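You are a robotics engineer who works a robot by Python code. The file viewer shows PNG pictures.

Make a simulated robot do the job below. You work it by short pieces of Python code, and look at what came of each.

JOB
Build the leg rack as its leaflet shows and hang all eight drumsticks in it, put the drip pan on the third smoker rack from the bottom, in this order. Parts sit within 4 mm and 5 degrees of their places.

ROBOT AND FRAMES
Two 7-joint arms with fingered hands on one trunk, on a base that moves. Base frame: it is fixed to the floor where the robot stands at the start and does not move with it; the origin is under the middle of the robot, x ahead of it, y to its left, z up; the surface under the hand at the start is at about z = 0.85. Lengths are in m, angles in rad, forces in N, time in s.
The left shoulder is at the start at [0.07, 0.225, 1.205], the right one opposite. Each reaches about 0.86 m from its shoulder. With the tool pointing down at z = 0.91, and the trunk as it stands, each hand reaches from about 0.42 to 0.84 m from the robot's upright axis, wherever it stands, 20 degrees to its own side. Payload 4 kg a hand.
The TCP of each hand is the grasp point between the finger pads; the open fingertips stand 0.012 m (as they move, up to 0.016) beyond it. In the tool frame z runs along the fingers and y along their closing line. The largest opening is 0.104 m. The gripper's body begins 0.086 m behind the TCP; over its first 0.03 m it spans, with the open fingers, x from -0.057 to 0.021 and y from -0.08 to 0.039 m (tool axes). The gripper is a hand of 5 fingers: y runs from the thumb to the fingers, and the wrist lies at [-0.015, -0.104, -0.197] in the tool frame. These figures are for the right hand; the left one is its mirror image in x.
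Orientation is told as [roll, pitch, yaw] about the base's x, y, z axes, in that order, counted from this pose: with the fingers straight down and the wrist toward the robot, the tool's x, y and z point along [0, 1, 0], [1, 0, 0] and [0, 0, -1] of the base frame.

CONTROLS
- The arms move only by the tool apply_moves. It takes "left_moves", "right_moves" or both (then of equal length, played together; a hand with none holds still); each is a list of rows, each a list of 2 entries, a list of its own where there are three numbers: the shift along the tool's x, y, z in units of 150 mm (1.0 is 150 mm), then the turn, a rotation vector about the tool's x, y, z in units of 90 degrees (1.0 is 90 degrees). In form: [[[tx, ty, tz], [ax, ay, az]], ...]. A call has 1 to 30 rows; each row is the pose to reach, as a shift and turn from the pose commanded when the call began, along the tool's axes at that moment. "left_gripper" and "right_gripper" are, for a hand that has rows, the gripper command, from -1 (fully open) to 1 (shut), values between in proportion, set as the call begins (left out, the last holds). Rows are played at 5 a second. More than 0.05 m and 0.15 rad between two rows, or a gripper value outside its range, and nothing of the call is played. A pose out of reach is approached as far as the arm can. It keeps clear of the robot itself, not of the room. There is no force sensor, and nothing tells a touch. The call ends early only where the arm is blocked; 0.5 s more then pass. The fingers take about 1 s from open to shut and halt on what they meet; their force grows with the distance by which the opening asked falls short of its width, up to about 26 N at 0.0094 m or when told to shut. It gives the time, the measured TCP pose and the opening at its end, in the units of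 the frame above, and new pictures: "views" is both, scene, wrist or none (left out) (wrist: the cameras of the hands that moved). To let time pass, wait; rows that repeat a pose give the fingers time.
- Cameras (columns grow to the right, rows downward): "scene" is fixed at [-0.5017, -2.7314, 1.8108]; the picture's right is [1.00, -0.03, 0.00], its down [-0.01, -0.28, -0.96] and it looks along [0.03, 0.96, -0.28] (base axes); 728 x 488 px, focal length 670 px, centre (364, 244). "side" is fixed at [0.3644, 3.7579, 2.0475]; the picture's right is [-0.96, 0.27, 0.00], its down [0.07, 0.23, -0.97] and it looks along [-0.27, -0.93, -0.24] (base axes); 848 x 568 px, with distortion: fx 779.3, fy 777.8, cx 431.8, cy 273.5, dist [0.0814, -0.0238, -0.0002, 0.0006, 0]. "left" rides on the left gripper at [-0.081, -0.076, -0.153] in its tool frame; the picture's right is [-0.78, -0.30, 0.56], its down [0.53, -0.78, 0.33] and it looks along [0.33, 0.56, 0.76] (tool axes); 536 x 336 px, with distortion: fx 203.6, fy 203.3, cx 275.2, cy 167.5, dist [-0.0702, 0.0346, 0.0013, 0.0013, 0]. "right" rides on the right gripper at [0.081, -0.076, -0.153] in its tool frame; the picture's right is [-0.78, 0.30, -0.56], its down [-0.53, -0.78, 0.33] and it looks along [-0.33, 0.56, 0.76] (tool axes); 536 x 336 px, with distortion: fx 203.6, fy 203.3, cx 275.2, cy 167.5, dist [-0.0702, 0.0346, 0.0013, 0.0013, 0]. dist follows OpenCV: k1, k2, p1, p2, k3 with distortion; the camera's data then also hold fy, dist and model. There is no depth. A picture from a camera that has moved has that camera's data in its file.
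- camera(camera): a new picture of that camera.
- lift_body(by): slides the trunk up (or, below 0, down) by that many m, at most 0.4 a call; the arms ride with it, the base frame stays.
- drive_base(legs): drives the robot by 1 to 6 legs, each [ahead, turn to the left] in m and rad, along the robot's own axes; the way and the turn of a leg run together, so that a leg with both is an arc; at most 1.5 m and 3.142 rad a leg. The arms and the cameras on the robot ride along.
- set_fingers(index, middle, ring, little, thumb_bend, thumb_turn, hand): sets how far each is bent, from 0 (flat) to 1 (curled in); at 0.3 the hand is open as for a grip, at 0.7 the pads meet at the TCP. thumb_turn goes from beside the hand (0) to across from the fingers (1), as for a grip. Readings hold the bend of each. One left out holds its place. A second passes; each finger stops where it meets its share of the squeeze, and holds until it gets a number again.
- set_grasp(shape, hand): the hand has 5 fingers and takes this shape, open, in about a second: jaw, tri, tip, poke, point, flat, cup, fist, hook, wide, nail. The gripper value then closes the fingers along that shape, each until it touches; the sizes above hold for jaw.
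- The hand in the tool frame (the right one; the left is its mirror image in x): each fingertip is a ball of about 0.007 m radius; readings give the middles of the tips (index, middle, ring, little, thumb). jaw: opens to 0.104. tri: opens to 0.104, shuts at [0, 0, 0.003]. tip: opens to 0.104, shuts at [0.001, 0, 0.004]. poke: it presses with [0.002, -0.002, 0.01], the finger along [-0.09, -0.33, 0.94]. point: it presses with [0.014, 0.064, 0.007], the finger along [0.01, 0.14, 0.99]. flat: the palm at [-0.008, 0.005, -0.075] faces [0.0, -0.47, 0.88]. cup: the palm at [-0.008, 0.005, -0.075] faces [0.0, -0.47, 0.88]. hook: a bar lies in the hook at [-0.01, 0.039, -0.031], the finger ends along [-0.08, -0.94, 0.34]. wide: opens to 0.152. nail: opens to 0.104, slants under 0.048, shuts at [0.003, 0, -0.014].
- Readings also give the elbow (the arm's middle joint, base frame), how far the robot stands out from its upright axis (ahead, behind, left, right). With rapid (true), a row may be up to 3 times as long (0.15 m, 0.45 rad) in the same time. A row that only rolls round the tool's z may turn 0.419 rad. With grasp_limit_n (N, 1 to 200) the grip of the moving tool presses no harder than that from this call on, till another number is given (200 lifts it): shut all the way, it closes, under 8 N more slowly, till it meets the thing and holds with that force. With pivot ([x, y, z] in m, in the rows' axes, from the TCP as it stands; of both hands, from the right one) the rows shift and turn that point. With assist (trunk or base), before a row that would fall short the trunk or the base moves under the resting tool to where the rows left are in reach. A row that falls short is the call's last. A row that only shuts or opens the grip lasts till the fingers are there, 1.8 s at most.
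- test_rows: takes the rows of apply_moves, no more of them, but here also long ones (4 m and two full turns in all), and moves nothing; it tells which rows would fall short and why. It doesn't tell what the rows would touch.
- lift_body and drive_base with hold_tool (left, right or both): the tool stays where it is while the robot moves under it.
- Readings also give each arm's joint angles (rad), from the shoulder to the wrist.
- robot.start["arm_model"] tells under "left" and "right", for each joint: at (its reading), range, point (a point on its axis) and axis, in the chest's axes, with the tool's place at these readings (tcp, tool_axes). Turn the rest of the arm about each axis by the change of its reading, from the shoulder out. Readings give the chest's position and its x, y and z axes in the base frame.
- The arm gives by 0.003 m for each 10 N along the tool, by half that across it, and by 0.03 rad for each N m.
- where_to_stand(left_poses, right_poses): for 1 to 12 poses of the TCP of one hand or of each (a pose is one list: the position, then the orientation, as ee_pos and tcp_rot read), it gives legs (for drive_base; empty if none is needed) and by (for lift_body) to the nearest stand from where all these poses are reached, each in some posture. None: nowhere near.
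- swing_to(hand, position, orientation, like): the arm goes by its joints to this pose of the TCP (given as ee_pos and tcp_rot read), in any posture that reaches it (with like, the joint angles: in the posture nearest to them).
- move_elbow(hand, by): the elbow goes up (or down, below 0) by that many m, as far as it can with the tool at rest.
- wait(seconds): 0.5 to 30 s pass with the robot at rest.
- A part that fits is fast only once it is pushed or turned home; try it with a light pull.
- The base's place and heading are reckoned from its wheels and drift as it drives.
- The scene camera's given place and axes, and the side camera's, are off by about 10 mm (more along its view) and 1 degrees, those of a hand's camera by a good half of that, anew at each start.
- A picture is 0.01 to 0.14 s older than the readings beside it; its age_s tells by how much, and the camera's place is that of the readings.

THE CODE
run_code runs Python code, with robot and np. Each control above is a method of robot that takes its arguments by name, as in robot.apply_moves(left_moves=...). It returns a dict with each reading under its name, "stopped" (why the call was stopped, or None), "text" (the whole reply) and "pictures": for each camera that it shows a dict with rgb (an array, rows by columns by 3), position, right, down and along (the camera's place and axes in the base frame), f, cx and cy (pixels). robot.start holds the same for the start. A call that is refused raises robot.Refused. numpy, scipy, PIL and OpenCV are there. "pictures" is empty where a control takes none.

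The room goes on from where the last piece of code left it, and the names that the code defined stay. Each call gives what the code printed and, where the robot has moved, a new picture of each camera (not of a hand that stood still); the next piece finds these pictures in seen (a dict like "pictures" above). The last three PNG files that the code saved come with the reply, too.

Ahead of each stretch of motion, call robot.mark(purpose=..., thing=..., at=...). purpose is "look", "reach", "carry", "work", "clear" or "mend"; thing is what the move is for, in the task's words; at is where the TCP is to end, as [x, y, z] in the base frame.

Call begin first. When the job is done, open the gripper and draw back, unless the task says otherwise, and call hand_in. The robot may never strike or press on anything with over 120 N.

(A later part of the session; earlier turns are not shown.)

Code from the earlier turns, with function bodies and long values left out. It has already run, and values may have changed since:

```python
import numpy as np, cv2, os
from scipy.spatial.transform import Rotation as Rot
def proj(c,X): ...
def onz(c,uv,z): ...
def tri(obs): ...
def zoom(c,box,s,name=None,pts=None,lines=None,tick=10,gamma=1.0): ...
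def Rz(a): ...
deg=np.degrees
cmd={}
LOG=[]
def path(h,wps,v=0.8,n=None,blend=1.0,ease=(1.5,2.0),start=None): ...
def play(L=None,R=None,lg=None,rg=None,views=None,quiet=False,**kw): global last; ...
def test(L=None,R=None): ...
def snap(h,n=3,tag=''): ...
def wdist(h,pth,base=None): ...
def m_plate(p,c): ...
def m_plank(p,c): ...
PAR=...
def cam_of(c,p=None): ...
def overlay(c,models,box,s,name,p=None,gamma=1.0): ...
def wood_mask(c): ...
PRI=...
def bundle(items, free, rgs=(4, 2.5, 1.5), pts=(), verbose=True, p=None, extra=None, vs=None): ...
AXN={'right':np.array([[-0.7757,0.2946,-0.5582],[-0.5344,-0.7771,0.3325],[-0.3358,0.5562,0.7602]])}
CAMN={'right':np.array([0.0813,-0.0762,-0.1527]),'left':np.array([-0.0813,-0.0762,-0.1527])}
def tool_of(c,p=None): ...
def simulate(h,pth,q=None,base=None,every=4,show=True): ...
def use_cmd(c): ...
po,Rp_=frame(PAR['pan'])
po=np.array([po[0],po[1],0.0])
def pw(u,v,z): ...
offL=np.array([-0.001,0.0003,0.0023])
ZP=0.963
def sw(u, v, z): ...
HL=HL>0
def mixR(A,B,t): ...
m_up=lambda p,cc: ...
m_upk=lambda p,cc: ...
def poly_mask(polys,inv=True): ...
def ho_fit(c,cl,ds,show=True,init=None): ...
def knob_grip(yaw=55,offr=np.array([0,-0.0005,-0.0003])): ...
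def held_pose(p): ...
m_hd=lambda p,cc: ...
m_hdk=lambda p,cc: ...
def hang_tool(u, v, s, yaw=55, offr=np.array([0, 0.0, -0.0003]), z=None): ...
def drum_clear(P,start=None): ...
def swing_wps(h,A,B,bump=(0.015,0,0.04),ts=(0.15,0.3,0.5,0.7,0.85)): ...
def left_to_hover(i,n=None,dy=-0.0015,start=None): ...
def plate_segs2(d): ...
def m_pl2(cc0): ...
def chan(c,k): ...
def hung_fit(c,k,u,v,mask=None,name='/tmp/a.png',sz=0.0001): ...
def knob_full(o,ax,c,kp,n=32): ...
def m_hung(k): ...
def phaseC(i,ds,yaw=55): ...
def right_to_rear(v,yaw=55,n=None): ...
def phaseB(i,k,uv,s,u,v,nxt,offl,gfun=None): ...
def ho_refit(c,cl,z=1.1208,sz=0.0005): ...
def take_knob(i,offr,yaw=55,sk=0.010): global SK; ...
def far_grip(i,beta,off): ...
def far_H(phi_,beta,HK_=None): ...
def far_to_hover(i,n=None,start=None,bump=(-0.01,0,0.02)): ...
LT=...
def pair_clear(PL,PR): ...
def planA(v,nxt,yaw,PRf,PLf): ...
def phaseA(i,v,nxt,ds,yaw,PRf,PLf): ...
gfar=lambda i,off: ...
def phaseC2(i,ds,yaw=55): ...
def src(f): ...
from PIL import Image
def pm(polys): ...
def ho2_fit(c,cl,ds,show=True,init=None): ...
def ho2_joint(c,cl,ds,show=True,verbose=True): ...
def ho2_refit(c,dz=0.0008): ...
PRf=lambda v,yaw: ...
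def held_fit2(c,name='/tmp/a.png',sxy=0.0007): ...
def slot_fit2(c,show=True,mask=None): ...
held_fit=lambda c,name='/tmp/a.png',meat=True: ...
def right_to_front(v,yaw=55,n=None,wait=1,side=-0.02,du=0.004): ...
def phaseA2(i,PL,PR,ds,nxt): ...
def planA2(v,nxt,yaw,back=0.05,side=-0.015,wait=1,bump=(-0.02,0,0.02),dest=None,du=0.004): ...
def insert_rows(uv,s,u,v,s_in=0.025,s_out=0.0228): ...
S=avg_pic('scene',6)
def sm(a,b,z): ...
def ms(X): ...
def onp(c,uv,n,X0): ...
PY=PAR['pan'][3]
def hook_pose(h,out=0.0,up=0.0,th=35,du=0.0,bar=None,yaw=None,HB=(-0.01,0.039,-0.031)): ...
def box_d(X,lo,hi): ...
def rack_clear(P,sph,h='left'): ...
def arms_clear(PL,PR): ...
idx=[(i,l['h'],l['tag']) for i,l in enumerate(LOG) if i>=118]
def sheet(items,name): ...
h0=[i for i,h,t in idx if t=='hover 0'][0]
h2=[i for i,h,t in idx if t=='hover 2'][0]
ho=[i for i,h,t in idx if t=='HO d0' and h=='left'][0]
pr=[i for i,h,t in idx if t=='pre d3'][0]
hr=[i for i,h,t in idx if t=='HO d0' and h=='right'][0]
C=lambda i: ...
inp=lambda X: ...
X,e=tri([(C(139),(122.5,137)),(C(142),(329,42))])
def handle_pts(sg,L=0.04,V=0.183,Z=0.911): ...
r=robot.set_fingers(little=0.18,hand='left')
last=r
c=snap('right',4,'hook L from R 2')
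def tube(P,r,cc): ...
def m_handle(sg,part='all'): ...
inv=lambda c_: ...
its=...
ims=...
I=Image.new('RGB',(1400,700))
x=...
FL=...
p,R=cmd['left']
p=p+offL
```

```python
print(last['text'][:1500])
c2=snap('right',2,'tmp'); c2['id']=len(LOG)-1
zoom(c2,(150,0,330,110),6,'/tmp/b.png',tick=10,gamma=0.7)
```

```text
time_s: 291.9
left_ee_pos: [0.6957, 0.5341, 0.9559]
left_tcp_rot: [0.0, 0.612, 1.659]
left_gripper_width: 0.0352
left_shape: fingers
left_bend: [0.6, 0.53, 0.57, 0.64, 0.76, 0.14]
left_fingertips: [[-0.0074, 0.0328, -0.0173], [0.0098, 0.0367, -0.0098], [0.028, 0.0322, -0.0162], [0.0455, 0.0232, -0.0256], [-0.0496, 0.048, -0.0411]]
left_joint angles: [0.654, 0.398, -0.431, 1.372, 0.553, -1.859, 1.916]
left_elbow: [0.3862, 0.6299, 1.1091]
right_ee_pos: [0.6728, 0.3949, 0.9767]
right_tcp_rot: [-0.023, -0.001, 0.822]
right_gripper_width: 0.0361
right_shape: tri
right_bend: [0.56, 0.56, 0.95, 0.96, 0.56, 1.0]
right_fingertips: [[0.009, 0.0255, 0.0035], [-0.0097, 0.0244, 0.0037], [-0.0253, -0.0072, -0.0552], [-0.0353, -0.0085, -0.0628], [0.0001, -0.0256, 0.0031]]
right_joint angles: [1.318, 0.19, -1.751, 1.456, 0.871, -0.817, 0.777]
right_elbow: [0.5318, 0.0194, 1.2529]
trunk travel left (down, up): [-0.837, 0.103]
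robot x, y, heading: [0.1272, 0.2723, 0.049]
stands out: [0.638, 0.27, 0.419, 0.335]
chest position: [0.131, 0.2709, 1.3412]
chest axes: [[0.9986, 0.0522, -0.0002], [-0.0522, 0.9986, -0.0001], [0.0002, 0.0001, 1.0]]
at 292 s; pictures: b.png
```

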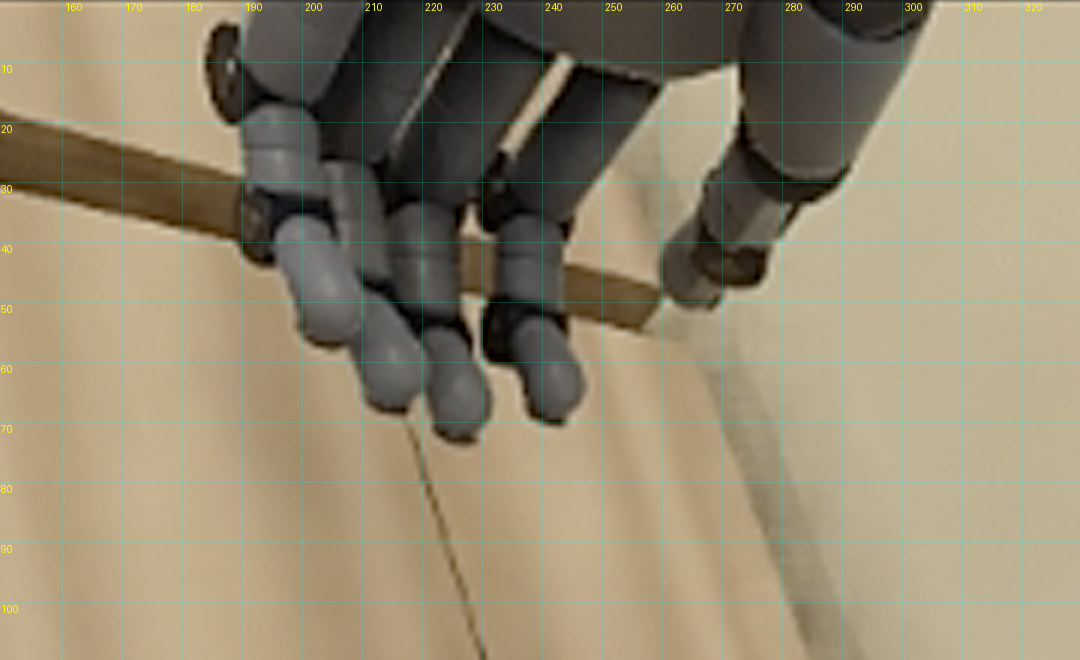

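```python
cl=snap('left',3,'hook L2'); cl['id']=len(LOG)-1
for cc_ in (cl,):
    p,R=cc_['cmd']; p=p+offL; cc_['position']=p+R@CAMN['left']; cc_['right'],cc_['down'],cc_['along']=AXN['left']@R.T
X,e=tri([(cam_of(cl),(246.5,127.5)),(cam_of(c),(238,33))]); pt,Rt=tool_of(cl); print('PIP',Rt.T@(X-pt),e)
bundle([(cl,m_plank,'g','dark',2.5,0.6,wood_mask(cl)&HL),(cl,m_plate,'b','any',4,0.6,HL)],['v%d'%cl['id']],rgs=(5,3,2),vs=np.array([.002]*3+[.003]*3))
pt,Rt=tool_of(cl); print('left fit-cmd',((pt-cl['cmd'][0])*1000).round(1),deg(Rot.from_matrix(Rt@cl['cmd'][1].T).as_rotvec()).round(2))
X,e=tri([(cam_of(cl),(246.5,127.5)),(cam_of(c),(238,33))]); print('PIP',Rt.T@(X-pt),e)
overlay(cl,[m_plate,m_plank,m_handle(1)],(200,90,460,336),4,'/tmp/a.png',gamma=0.8)
```

```text
PIP [-0.0154  0.0624 -0.0443] [array([-1.3, -0.4]), array([0.5, 1. ])]
{153: (24, 0.17)} []
v153 [-0.0008  0.0019  0.0026 -0.0002  0.0001 -0.0007] sd [0.7 0.6 0.7 2.6 2.6 2.2]
left fit-cmd [-3.4 -1.   0.4] [-0.   -0.   -0.04]
PIP [-0.0165  0.0599 -0.0465] [array([-1.4, -0.4]), array([0.5, 1.1])]
at 292 s; pictures: a.png
```

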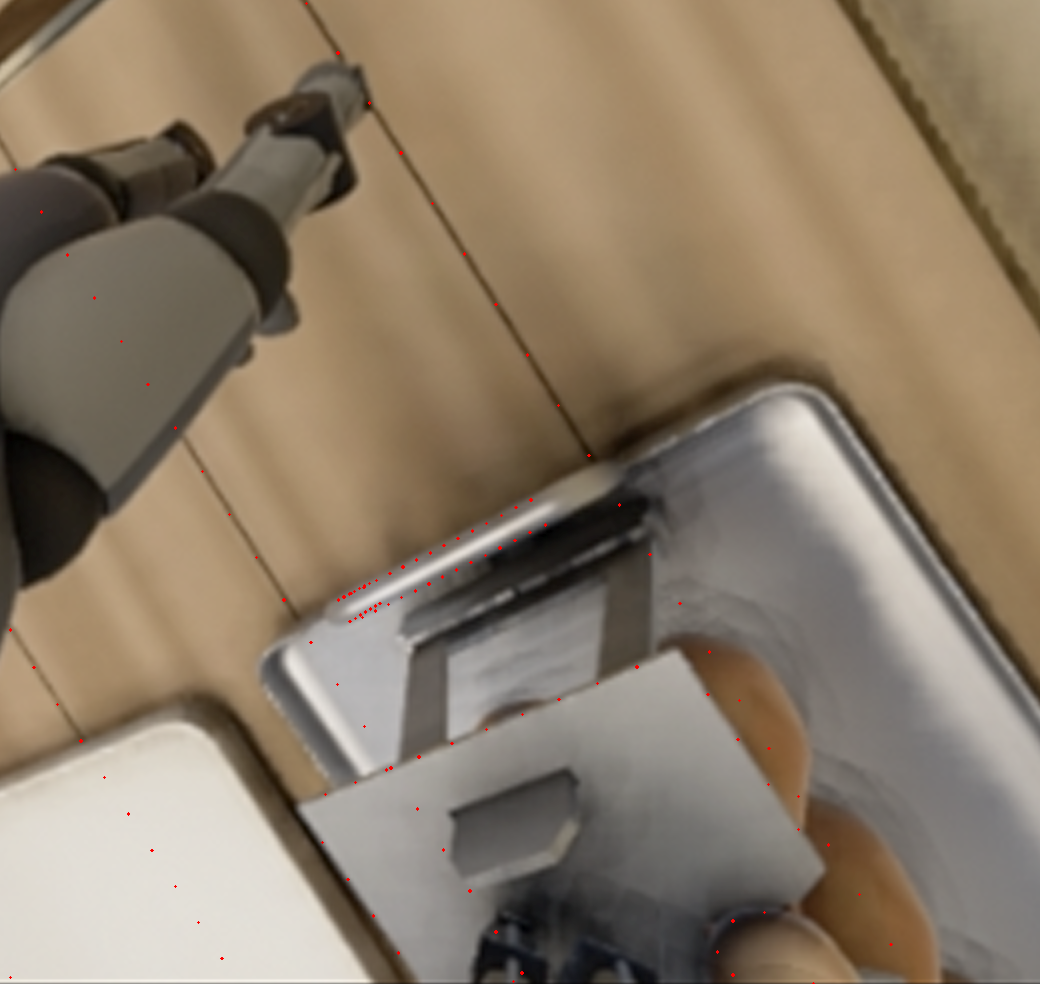

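```python
def chain(pts,r,n=4):
    pts=np.array(pts); rr=np.broadcast_to(r,len(pts)); out=[]
    for k in range(len(pts)-1):
        for t in np.linspace(0,1,n,endpoint=False): out.append((pts[k]*(1-t)+pts[k+1]*t,rr[k]*(1-t)+rr[k+1]*t))
    return out+[(pts[-1],rr[-1])]
F3=chain([(0.012,0.027,-0.069),(0.010,0.060,-0.045),(0.009,0.050,-0.023),(0.0075,0.0328,-0.0173)],[0.01,0.009,0.0078,0.0072])+chain([(-0.009,0.033,-0.065),(-0.009,0.065,-0.04),(-0.0095,0.054,-0.016),(-0.0098,0.0367,-0.0098)],[0.01,0.009,0.0078,0.0072])+chain([(-0.027,0.025,-0.07),(-0.028,0.058,-0.045),(-0.028,0.049,-0.022),(-0.028,0.0322,-0.0162)],[0.01,0.009,0.0078,0.0072])
FLit=chain([(-0.043,0.015,-0.08),(-0.045,0.043,-0.058),(-0.046,0.058,-0.04),(-0.047,0.069,-0.025)],0.008)
FTh=chain([(0.02,-0.035,-0.105),(0.045,0.0,-0.075),(0.052,0.03,-0.055),(0.0496,0.048,-0.041)],[0.02,0.013,0.009,0.008])
FB=[(np.array(x),r) for x,r in [((0.081,-0.076,-0.153),0.03),((-0.015,-0.104,-0.197),0.05),((-0.015,-0.05,-0.125),0.038)]+[((x,y,z),0.017) for x in (-0.04,-0.015,0.008) for y,z in ((0.012,-0.088),(-0.018,-0.104))]]
HOOK=F3+FLit+FTh+FB; SEAT=(-0.0095,0.0418,-0.0322)
def seg_d(X,a,b):
    a=np.array(a); d=np.array(b)-a; t=np.clip((X-a)@d/(d@d),0,1); return np.linalg.norm(X-a-t[:,None]*d,axis=1)
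def hook_clear(P,h,sph=HOOK,off=np.zeros(3)):
    sg=1 if h=='left' else -1; out=[]; x=np.array([s_[0] for s_ in sph])*[-sg,1,1]; r=np.array([s_[1] for s_ in sph])
    for p,R in P:
        L=(p+off+x@R.T-pw(0,-0.0012,0))@Rz(PY); M=L*[1,sg,1]
        bar=seg_d(M,(-0.04,0.1847,0.91),(0.04,0.1847,0.91))-0.0038
        leg=np.minimum(*[seg_d(M,(s_*0.043,0.1835,0.906),(s_*0.043,0.17,0.866)) for s_ in (1,-1)])-0.0038
        rack=np.minimum.reduce([box_d(L,(-0.05,-0.166,0.959),(0.05,0.166,0.964)),box_d(L,(-0.046,-0.153,0.86),(0.046,0.153,0.96)),box_d(L,(-0.017,-0.152,0.96),(0.017,0.152,0.982)),box_d(L,(-0.045,-0.11,0.96),(0.045,0.11,0.982))])
        low=np.minimum(box_d(L,(-0.112,-0.172,0.85),(0.112,0.172,0.867)),L[:,2]-0.852)
        e=np.array([0.139,0,0.262]); e/=np.linalg.norm(e); Y=L-[-0.075,-0.2535,0.853]; t=Y@e; nn=Y@np.array([e[2],0,-e[0]])
        card=np.sqrt(nn**2+np.maximum(0,Y[:,1])**2+np.maximum(0,t-0.297)**2)
        out.append([(d-r).min() for d in (bar,leg,rack,low,card)])
    return (np.array(out)*1000).round(0).astype(int)
def hp(h,out=0,up=0,th=42,off=None,du=0):
    sg=1 if h=='left' else -1; p,R=hook_pose(h,out,up,th,du,bar=pw(0,sg*0.1847-0.0013,0.91),HB=SEAT); return (p-(0 if off is None else off),R)
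for a in [(0.012,0.11,30),(0.016,0.06,30),(0.03,0.025,30),(0.033,0.005,30),(0.031,-0.008,30),(0.018,-0.010,35),(0.008,-0.010,40),(0,-0.008,42),(0,0,42)]:
    print(a,hook_clear([hp('right',*a)],'right'))
TRI=[(np.array(x)*[-1,1,1],r) for x,r in LT]
p,R=cmd['right']; up=(p+[0,0,0.05],R); hv=hp('right',0.010,0.105,30)
PR=path('right',[up]+swing_wps('right',up,hv,bump=(-0.05,0.0,0.01)),v=0.95,ease=(2,2.5))
PL=path('left',[hp('left',0.054,0.0,32)],n=8,ease=(2,3)); PL=[cmd['left']]*(len(PR)-8)+PL
print(len(PR)); print(np.c_[np.array([p for p,R in PR]).round(3),hook_clear(PR,'right',TRI)[:,[2,4]],wdist('right',PR).round(2)]); print(arms_clear(PL,PR)); print(hook_clear(PL[-1:],'left'))
q=simulate('right',PR,every=3)
```

```text
(0.012, 0.11, 30) [[ 79  88  29 128  25]]
(0.016, 0.06, 30) [[31 46 11 80 23]]
(0.03, 0.025, 30) [[ 6 24 32 51 11]]
(0.033, 0.005, 30) [[ 6 19 24 35 11]]
(0.031, -0.008, 30) [[12 20 16 22 15]]
(0.018, -0.01, 35) [[ 6 14 10 15 27]]
(0.008, -0.01, 40) [[ 7 13  7 11 32]]
(0, -0.008, 42) [[ 6  8  3 10 37]]
(0, 0, 42) [[-1  8  5 18 37]]
20
[[  0.674   0.395   0.988  -6.    275.      0.5  ]
 [  0.674   0.389   1.017  23.    281.      0.49 ]
 [  0.674   0.374   1.028  33.    272.      0.48 ]
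 [  0.674   0.358   1.028  32.    261.      0.47 ]
 [  0.674   0.342   1.029  32.    246.      0.47 ]
 [  0.674   0.326   1.029  30.    225.      0.46 ]
 [  0.674   0.31    1.028  29.    204.      0.46 ]
 [  0.675   0.295   1.028  27.    185.      0.45 ]
 [  0.676   0.279   1.027  24.    166.      0.45 ]
 [  0.678   0.264   1.026  22.    149.      0.45 ]
 [  0.681   0.249   1.024  19.    134.      0.46 ]
 [  0.685   0.235   1.022  16.    121.      0.46 ]
 [  0.69    0.222   1.02   13.    109.      0.47 ]
 [  0.695   0.209   1.018  10.     95.      0.47 ]
 [  0.701   0.197   1.016   7.     78.      0.48 ]
 [  0.708   0.186   1.014   4.     63.      0.49 ]
 [  0.716   0.176   1.012   2.     50.      0.5  ]
 [  0.724   0.167   1.01    5.     38.      0.52 ]
 [  0.729   0.161   1.008  10.     32.      0.52 ]
 [  0.731   0.159   1.008  12.     30.      0.53 ]]
[ 51.  67.  90. 110. 124. 127. 131. 138. 147. 160. 174. 191. 208. 222. 235. 249. 253. 256. 258. 259.]
[[ 27  35  42  29 411]]
0 [ 1.34  0.2  -1.74  1.48  0.88 -0.83  0.78] dq 0.02 e 0.0 elb [0.53 0.02 1.26]
3 [ 1.38  0.29 -1.67  1.61  0.88 -1.04  1.08] dq 0.12 e 0.0 elb [ 0.53 -0.01  1.28]
6 [ 1.35  0.38 -1.62  1.69  0.87 -1.23  1.41] dq 0.11 e 0.0 elb [ 0.52 -0.04  1.27]
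9 [ 1.32  0.45 -1.56  1.7   0.91 -1.38  1.7 ] dq 0.09 e 0.0 elb [ 0.51 -0.06  1.26]
12 [ 1.28  0.5  -1.5   1.65  1.   -1.49  1.95] dq 0.08 e 0.0 elb [ 0.51 -0.08  1.26]
15 [ 1.25  0.51 -1.43  1.52  1.09 -1.57  2.17] dq 0.07 e 0.0 elb [ 0.5  -0.08  1.25]
18 [ 1.24  0.5  -1.37  1.36  1.18 -1.62  2.34] dq 0.04 e 0.0 elb [ 0.5  -0.08  1.25]
19 [ 1.23  0.5  -1.37  1.34  1.19 -1.63  2.35] dq 0.01 e 0.0 elb [ 0.5  -0.08  1.25]
at 292 s; pictures: none, as the robot has not moved
```

```python
T=[]
for a,b in (((210,215),(293,-4)),((255,152),(281,28)),((276,125),(271,41)),((281.5,112),(265,44.5))):
    X,e=tri([(cam_of(cl),a),(cam_of(c),b)]); T.append(Rt.T@(X-pt)*[-1,1,1]); print(T[-1].round(4),e)
FTh=chain(T,[0.015,0.0115,0.0095,0.008]); HOOK=F3+FLit+FTh+FB
for a in [(0.012,0.115,30),(0.018,0.06,30),(0.033,0.025,30),(0.035,0.005,30),(0.032,-0.008,31),(0.018,-0.010,37),(0.008,-0.009,41),(0.002,-0.005,42),(0,0,42)]:
    print(a,hook_clear([hp('right',*a)],'right'),hook_clear([hp('right',*a)],'right',FTh))
hv=hp('right',0.012,0.115,30)
PR=path('right',[up]+swing_wps('right',up,hv,bump=(-0.04,-0.01,0.025)),v=0.95,ease=(2,2.5))
PL=path('left',[hp('left',0.054,0.0,32,off=np.array([-0.0028,-0.0005,0.0015]))],n=8,ease=(2,3)); PL=[cmd['left']]*(len(PR)-8)+PL
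print(hook_clear(PR,'right',TRI)[:,[2,4]].T); print(test(L=PL,R=PR))
```

```text
[ 0.0079 -0.0287 -0.0914] [array([-0.8, -0.2]), array([0.1, 0.6])]
[ 0.0324  0.0058 -0.0681] [array([3.1, 1. ]), array([-0.8, -1.9])]
[ 0.0459  0.0321 -0.0509] [array([1.4, 0.5]), array([-0.5, -0.9])]
[ 0.0517  0.0484 -0.0435] [array([0.5, 0.2]), array([-0.2, -0.3])]
(0.012, 0.115, 30) [[ 84  93  32 133  26]] [[114 117  72 160  50]]
(0.018, 0.06, 30) [[32 48 13 80 21]] [[ 64  67  37 109  57]]
(0.033, 0.025, 30) [[ 8 25 34 52  8]] [[46 48 32 81 49]]
(0.035, 0.005, 30) [[ 8 21 26 35  9]] [[34 36 23 61 50]]
(0.032, -0.008, 31) [[12 21 18 22 14]] [[24 27 16 48 54]]
(0.018, -0.01, 37) [[ 6 14 13 15 25]] [[15 17 10 45 58]]
(0.008, -0.009, 41) [[ 5 13  8 13 31]] [[10 11  6 43 62]]
(0.002, -0.005, 42) [[ 4  9  6 14 35]] [[ 9 10  3 42 66]]
(0, 0, 42) [[-1  8  5 18 37]] [[11 12  3 45 67]]
[[ -6  24  37  40  42  43  44  43  43  41  39  35  32  28  24  19  16  15  17  18]
 [275 281 270 257 240 217 195 175 156 139 124 112 101  86  70  57  45  35  30  28]]
every row is in reach
left fingertips at the last pose, as now bent (base frame): [[0.708, 0.524, 0.902], [0.691, 0.522, 0.894], [0.673, 0.519, 0.902], [0.655, 0.515, 0.915], [0.747, 0.553, 0.915]]
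right fingertips at the last pose, as now bent (base frame): [[0.741, 0.139, 1.002], [0.723, 0.137, 1.002], [0.708, 0.134, 1.069], [0.697, 0.13, 1.076], [0.728, 0.181, 1.028]]
at 292 s; pictures: scene, side
```

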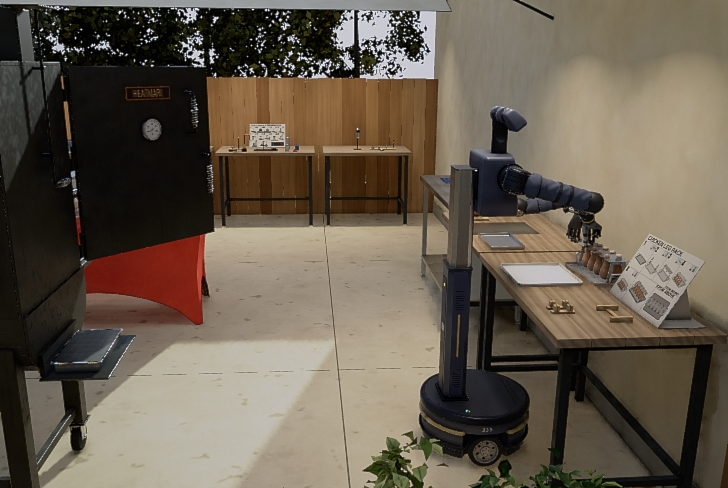

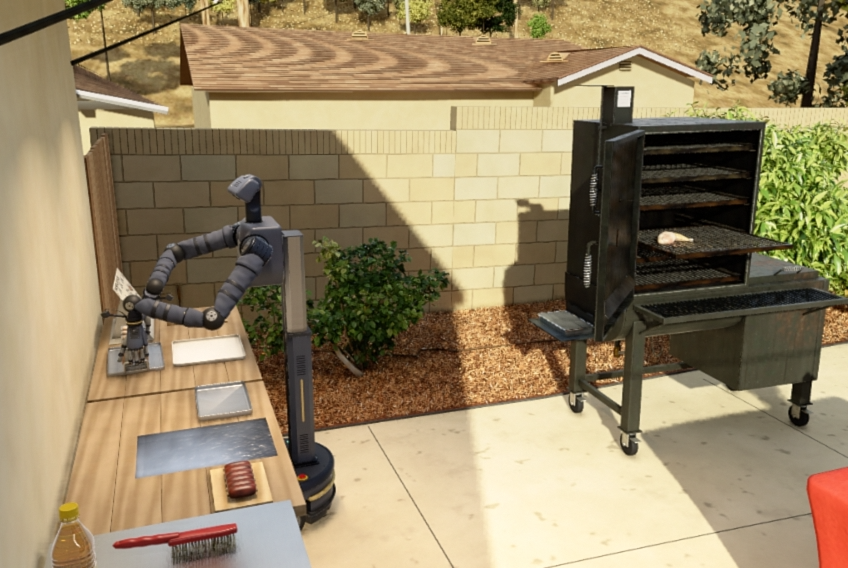

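```python
robot.mark(purpose='reach',thing='drip pan',at=list(map(float,hp('right',0,0,48)[0])))
r=play(L=PL,R=PR,grasp_limit_n=200,quiet=True); print(r['time_s'],r['stopped'],r['left_bend'],r['left_fingertips'],r['right_joint angles'],r['left_joint angles'])
c=snap('right',4,'over R handle'); c['id']=len(LOG)-1; use_cmd(c)
r=robot.set_grasp(shape='hook',hand='right'); last=r; print(r['time_s'],'R',r['right_bend'],r['right_fingertips'])
if r['left_bend'][3]>0.3:
    r=robot.set_fingers(little=0.18,hand='left'); last=r
print(r['time_s'],'L',r['left_bend'],r['left_fingertips'],'R',r['right_bend'],r['right_fingertips'])
zoom(c,(200,60,536,336),4,'/tmp/a.png',tick=20,gamma=0.8)
```

```text
296.4 None [0.6, 0.53, 0.57, 0.18, 0.76, 0.14] [[-0.0074, 0.0328, -0.0173], [0.0098, 0.0367, -0.0098], [0.028, 0.0322, -0.0162], [0.0491, 0.0653, -0.025], [-0.0496, 0.048, -0.0411]] [1.248, 0.504, -1.37, 1.358, 1.203, -1.637, 2.36] [0.651, 0.279, -0.522, 1.239, 0.443, -1.752, 1.969]
298.0 R [0.57, 0.49, 0.57, 0.64, 0.76, 0.18] [[0.0078, 0.0346, -0.0145], [-0.0114, 0.0391, -0.008], [-0.0275, 0.032, -0.0157], [-0.0471, 0.0245, -0.0288], [0.0491, 0.0495, -0.0414]]
298.0 L [0.6, 0.53, 0.57, 0.18, 0.76, 0.14] [[-0.0074, 0.0328, -0.0173], [0.0098, 0.0367, -0.0098], [0.028, 0.0322, -0.0162], [0.0491, 0.0653, -0.025], [-0.0496, 0.048, -0.0411]] R [0.57, 0.49, 0.57, 0.64, 0.76, 0.18] [[0.0078, 0.0346, -0.0145], [-0.0114, 0.0391, -0.008], [-0.0275, 0.032, -0.0157], [-0.0471, 0.0245, -0.0288], [0.0491, 0.0495, -0.0414]]
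at 298 s; pictures: scene, right, left, side, a.png
```

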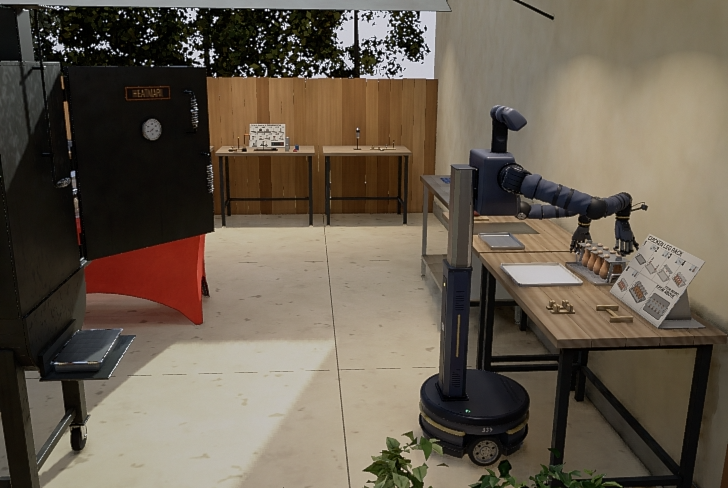

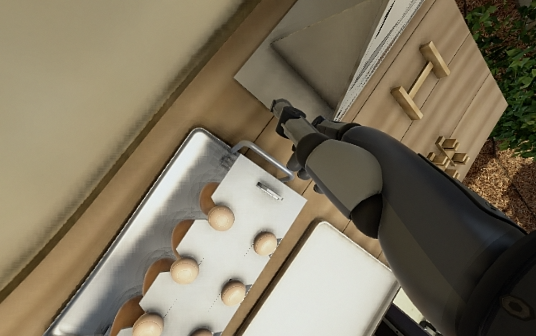

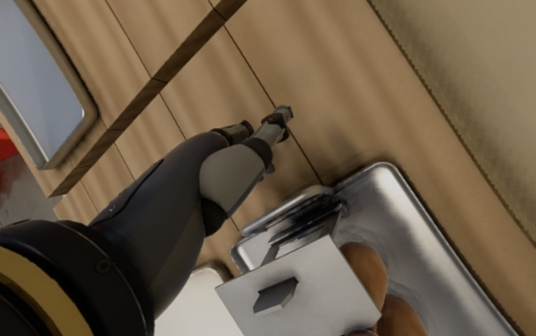

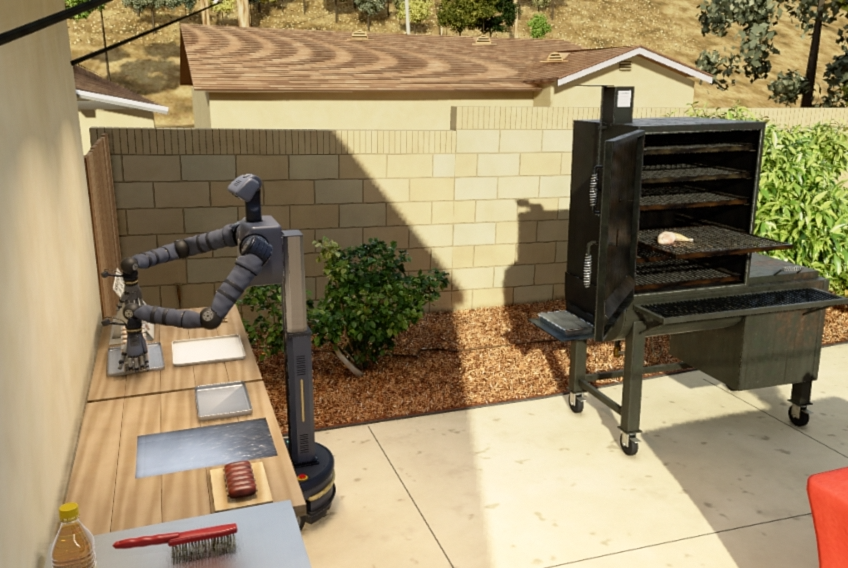

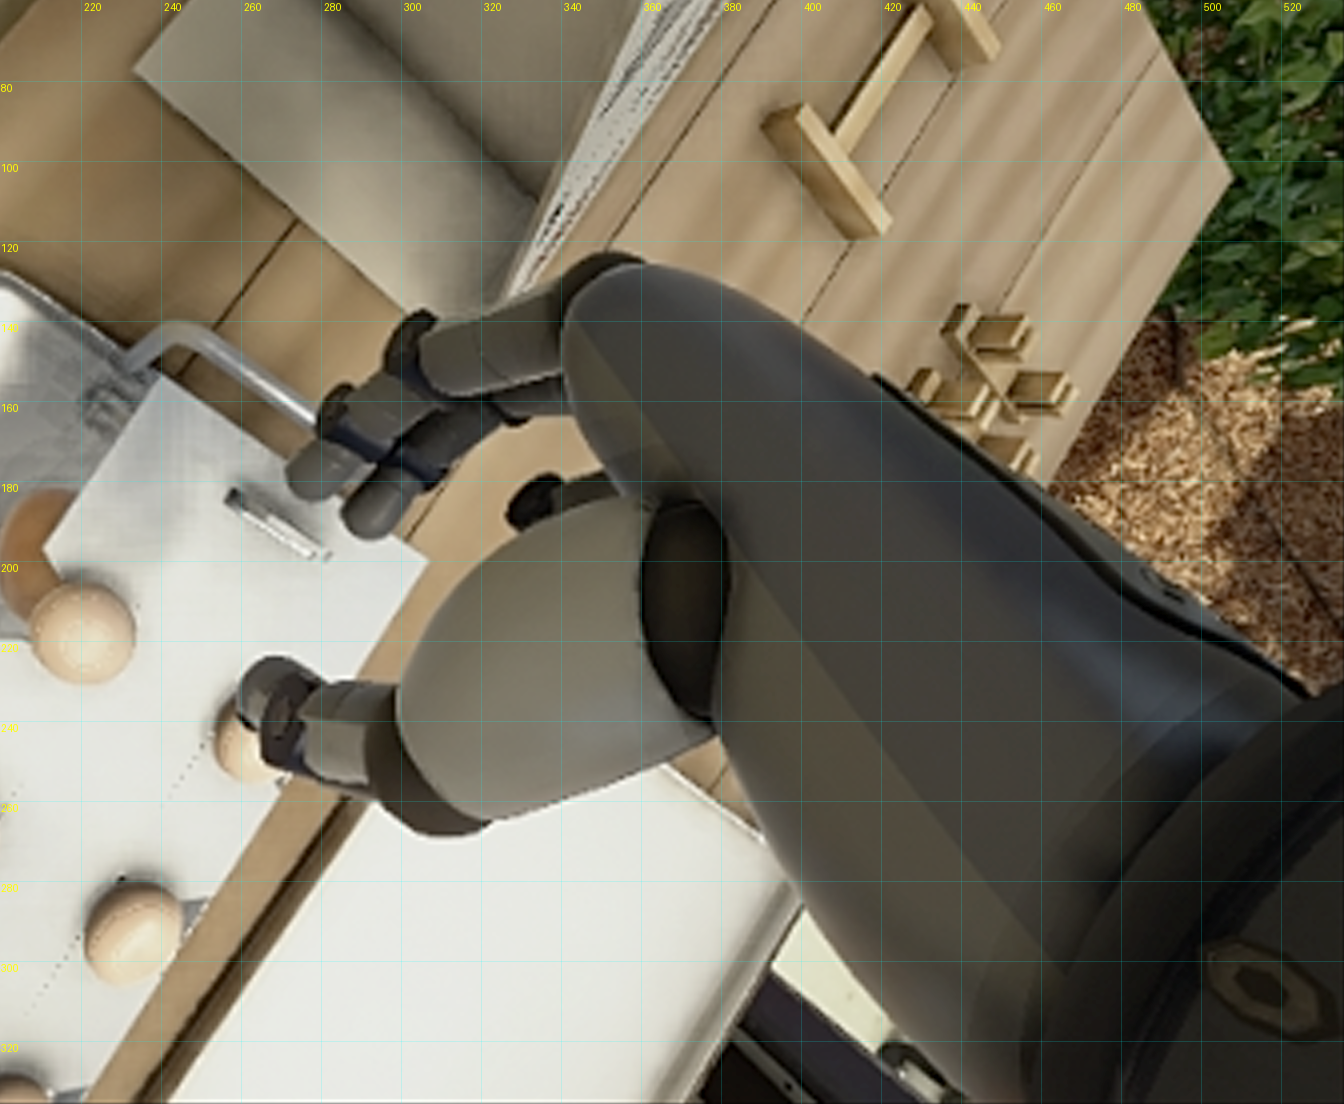

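```python
r=robot.set_fingers(little=0.18,hand='right'); last=r; print(r['time_s'],'R',r['right_bend'],r['right_fingertips'])
c=snap('right',4,'hook over R'); c['id']=len(LOG)-1; use_cmd(c)
cl=snap('left',4,'hook by L'); cl['id']=len(LOG)-1
p,R=cl['cmd']; p=p+np.array([-0.0028,-0.0005,0.0015]); cl['position']=p+R@CAMN['left']; cl['right'],cl['down'],cl['along']=AXN['left']@R.T
def pm1(polys):
    m=np.zeros((336,536),np.uint8)
    for P in polys: cv2.fillPoly(m,[np.round(np.array(P)).astype(np.int32)],1)
    return m.astype(bool)
HKR=~pm1([[(266,98),(290,94),(312,116),(330,112),(365,120),(536,225),(536,336),(425,336),(380,245),(345,225),(312,195),(283,170),(288,145),(272,135)]])
HKL=~pm1([[(0,218),(90,215),(205,124),(248,116),(275,104),(297,102),(297,140),(280,175),(228,235),(205,245),(160,336),(0,336)]])
def m_handle2(sg):
    def f(p,cc):
        L,V,Z,V0,r,du,dv=p['hdl']; out=[]
        segs=[[(s_*L,V0+(V-V0)*t,0.866+(Z-0.866)*t) for t in np.linspace(0.15,0.7,6)] for s_ in (1,-1)]+[[(u,V,Z) for u in np.linspace(-L+0.012,L-0.012,14)]]
        for s_ in segs: out.append(tube(np.array([pw(u+du,sg*v+dv,z) for u,v,z in s_]),r,cc))
        return [np.concatenate([o[k] for o in out]) for k in range(3)]
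    return f
def knobmask(c,mk):
    mk=mk.copy()
    for k in range(8):
        X=sw(PAR['k%d'%k][0],PAR['k%d'%k][1],ZP+0.008); d=np.linalg.norm(X-c['position'])
        if (X-c['position'])@c['along']<0.4*d: continue
        u,v=proj(cam_of(c),X); mk&=(np.hypot(*(np.mgrid[:336,:536][::-1]-np.array([u,v])[:,None,None]))>0.017*203/d*1.3)
    return mk
def loc_hook(c,mk,sg,table=True,verbose=True,sv=0.002):
    v='v%d'%c['id']; mk=knobmask(c,mk); c['ch_nrb']=-chan(c,'rb')
    it=[(c,m_pl2(cam_of(c)),'b','any',3,0.5,mk),(c,m_plate,'b','any',3,0.9,mk)]+([(c,m_plank,'g','dark',2.5,0.6,wood_mask(c)&mk),(c,m_handle2(sg),'nrb','in',3,0.6,mk)] if table else [])
    bundle(it,[v],rgs=(5,3,1.5),verbose=verbose,vs=np.array([sv]*3+[sv*1.5]*3))
    pt,Rt=tool_of(c); print(c['h'],'fit-cmd',((pt-c['cmd'][0])*1000).round(1),deg(Rot.from_matrix(Rt@c['cmd'][1].T).as_rotvec()).round(2),'read-cmd',((c['read'][0]-c['cmd'][0])*1000).round(1)); return pt-c['cmd'][0]
oR=loc_hook(c,HKR,-1); oL=loc_hook(cl,HKL,1)
overlay(c,[m_plate,m_plank,m_handle2(-1)]+[m_hung('k%d'%k) for k in range(8)],(110,110,350,336),5,'/tmp/a.png')
overlay(cl,[m_plate,m_plank,m_handle2(1)],(200,130,440,336),5,'/tmp/b.png')
```

```text
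299.3 R [0.59, 0.53, 0.58, 0.55, 0.76, 0.13] [[0.0079, 0.0337, -0.0164], [-0.0116, 0.0369, -0.0102], [-0.0283, 0.0302, -0.0159], [-0.0456, 0.0319, -0.021], [0.0491, 0.0495, -0.0414]]
{155: (144, 0.12)} []
v155 [ 0.0016  0.0031 -0.0009  0.0006 -0.0001  0.0015] sd [0.4 0.5 0.4 2.1 1.2 0.9]
right fit-cmd [-2.9  2.   0.5] [0.05 0.03 0.07] read-cmd [0.2 1.  0.4]
{156: (59, 0.4)} []
v156 [ 0.0003 -0.0006  0.0019  0.0022  0.0021 -0.0004] sd [0.5 0.4 0.4 2.2 2.1 2. ]
left fit-cmd [-3.5 -0.2 -0.2] [-0.06  0.17  0.  ] read-cmd [-0.5 -1.   3.4]
at 299 s; pictures: scene, right, side, a.png, b.png
```

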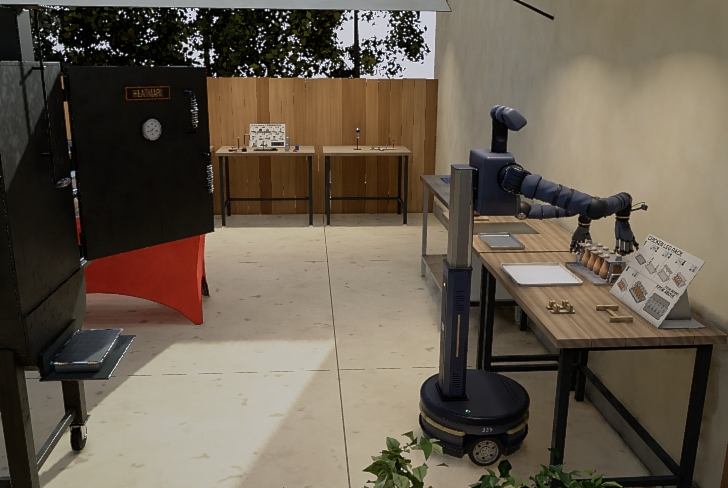

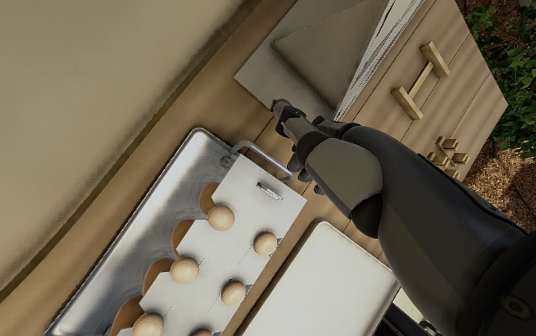

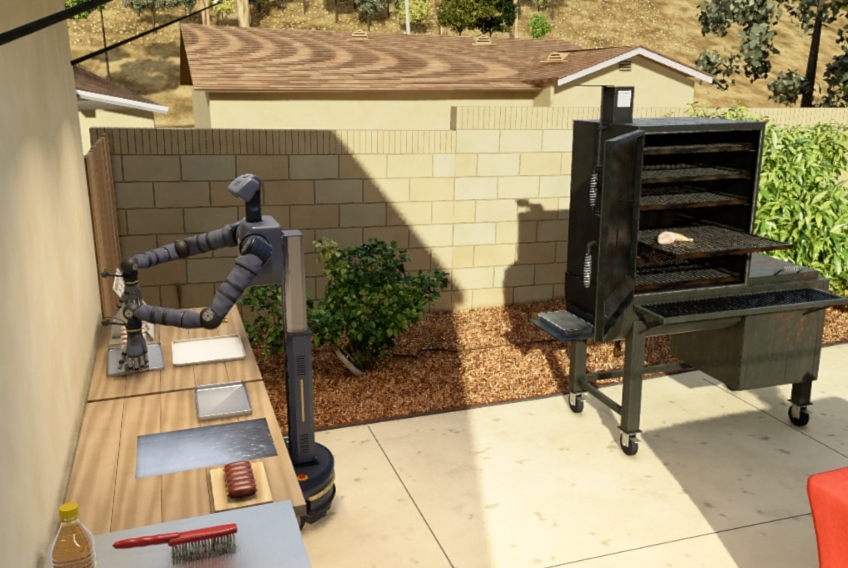

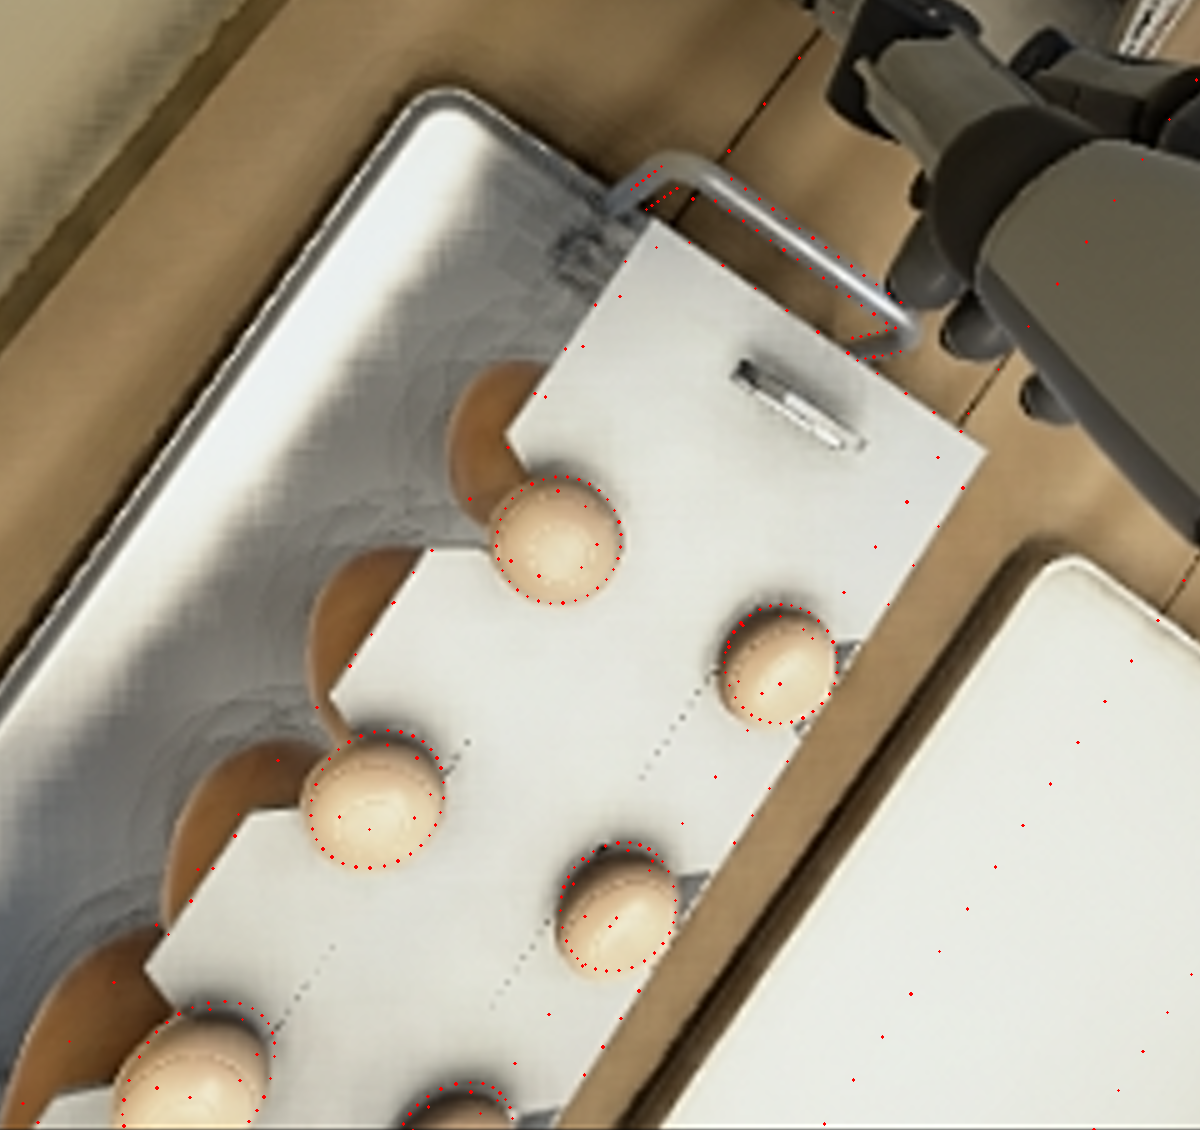

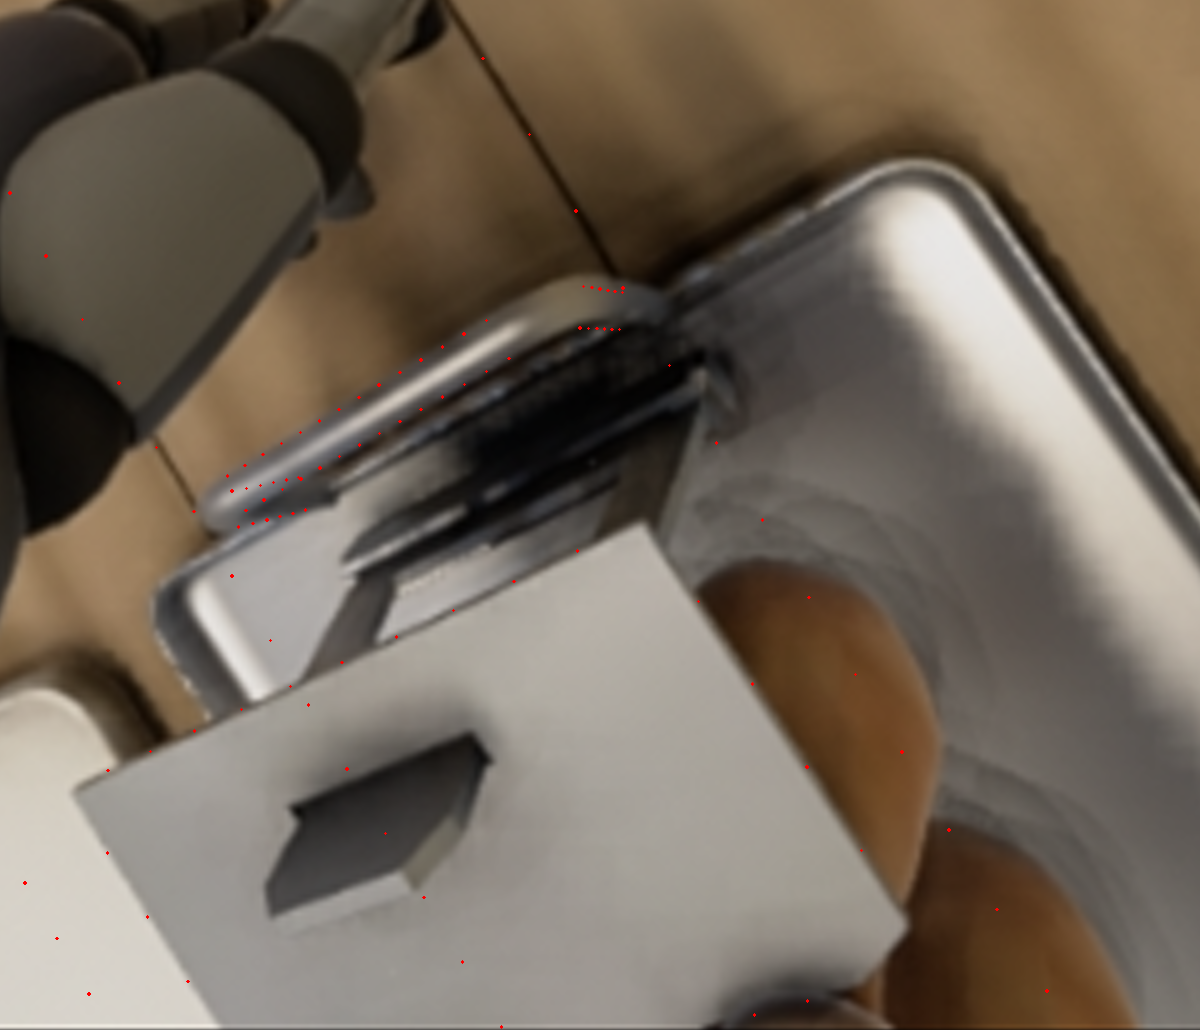

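```python
PAR['hdl'][0]=0.0445; PAR['hdl'][5]=0.0015
oL=np.array([-0.0035,-0.0002,0.0005]); oR=np.array([-0.0029,0.0018,0.0])
OFF={'left':oL,'right':oR}
HP=lambda h,out,up,th: hp(h,out,up,th,off=OFF[h],du=0.0012)
PR=path('right',[HP('right',0.019,0.06,30),HP('right',0.034,0.025,30),HP('right',0.034,-0.007,32)],n=9,ease=(2,4),blend=0.4)
PL=path('left',[HP('left',0.034,-0.007,32)],n=5,ease=(2,3)); PL=[cmd['left']]*4+PL
print(hook_clear(PR,'right',off=oR).T); print(hook_clear(PL,'left',off=oL).min(0))
assert hook_clear(PR,'right',off=oR).min()>=6
r=play(L=PL,R=PR,quiet=True); print(r['time_s'],r['stopped'],'R',r['right_bend'],r['right_fingertips'])
c=snap('right',4,'entry R'); c['id']=len(LOG)-1
cl=snap('left',4,'entry L'); cl['id']=len(LOG)-1
def from_cmd(c,off):
    p,R=c['cmd']; p=p+off; c['position']=p+R@CAMN[c['h']]; c['right'],c['down'],c['along']=AXN[c['h']]@R.T
from_cmd(c,oR); from_cmd(cl,oL)
o2R=loc_hook(c,HKR,-1); o2L=loc_hook(cl,HKL,1)
overlay(c,[m_plate,m_plank,m_handle2(-1)],(110,90,350,336),4,'/tmp/a.png')
overlay(cl,[m_plate,m_plank,m_handle2(1)],(200,90,440,336),4,'/tmp/b.png')
```

```text
[[ 79  65  46  27  12   6   7  11  12]
 [ 88  74  58  45  31  23  21  22  22]
 [ 28  22  13  17  32  31  26  23  22]
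 [128 113  94  76  60  46  34  25  22]
 [ 27  23  20  18  11   9  10  11  12]]
[ 12  22  22  22 390]
301.6 None R [0.59, 0.53, 0.58, 0.23, 0.76, 0.13] [[0.0079, 0.0337, -0.0164], [-0.0116, 0.0369, -0.0102], [-0.0283, 0.0302, -0.0159], [-0.0502, 0.0617, -0.023], [0.0491, 0.0495, -0.0414]]
{157: (64, 0.33)} []
v157 [-0.0012  0.0006  0.0012 -0.0013 -0.0038  0.0022] sd [0.3 0.4 0.3 2.1 1.4 2. ]
right fit-cmd [-3.2  2.3 -1.2] [-0.14  0.14  0.17] read-cmd [ 0.5 -0.1  1.1]
{158: (51, 0.33)} []
v158 [ 0.0003 -0.0007  0.0008  0.0027  0.0028 -0.002 ] sd [0.4 0.4 0.4 2.4 1.7 1.9]
left fit-cmd [-3.9  0.1 -0.1] [-0.09  0.22 -0.08] read-cmd [ 0.5 -1.   1.8]
at 302 s; pictures: scene, right, left, side, a.png, b.png
```

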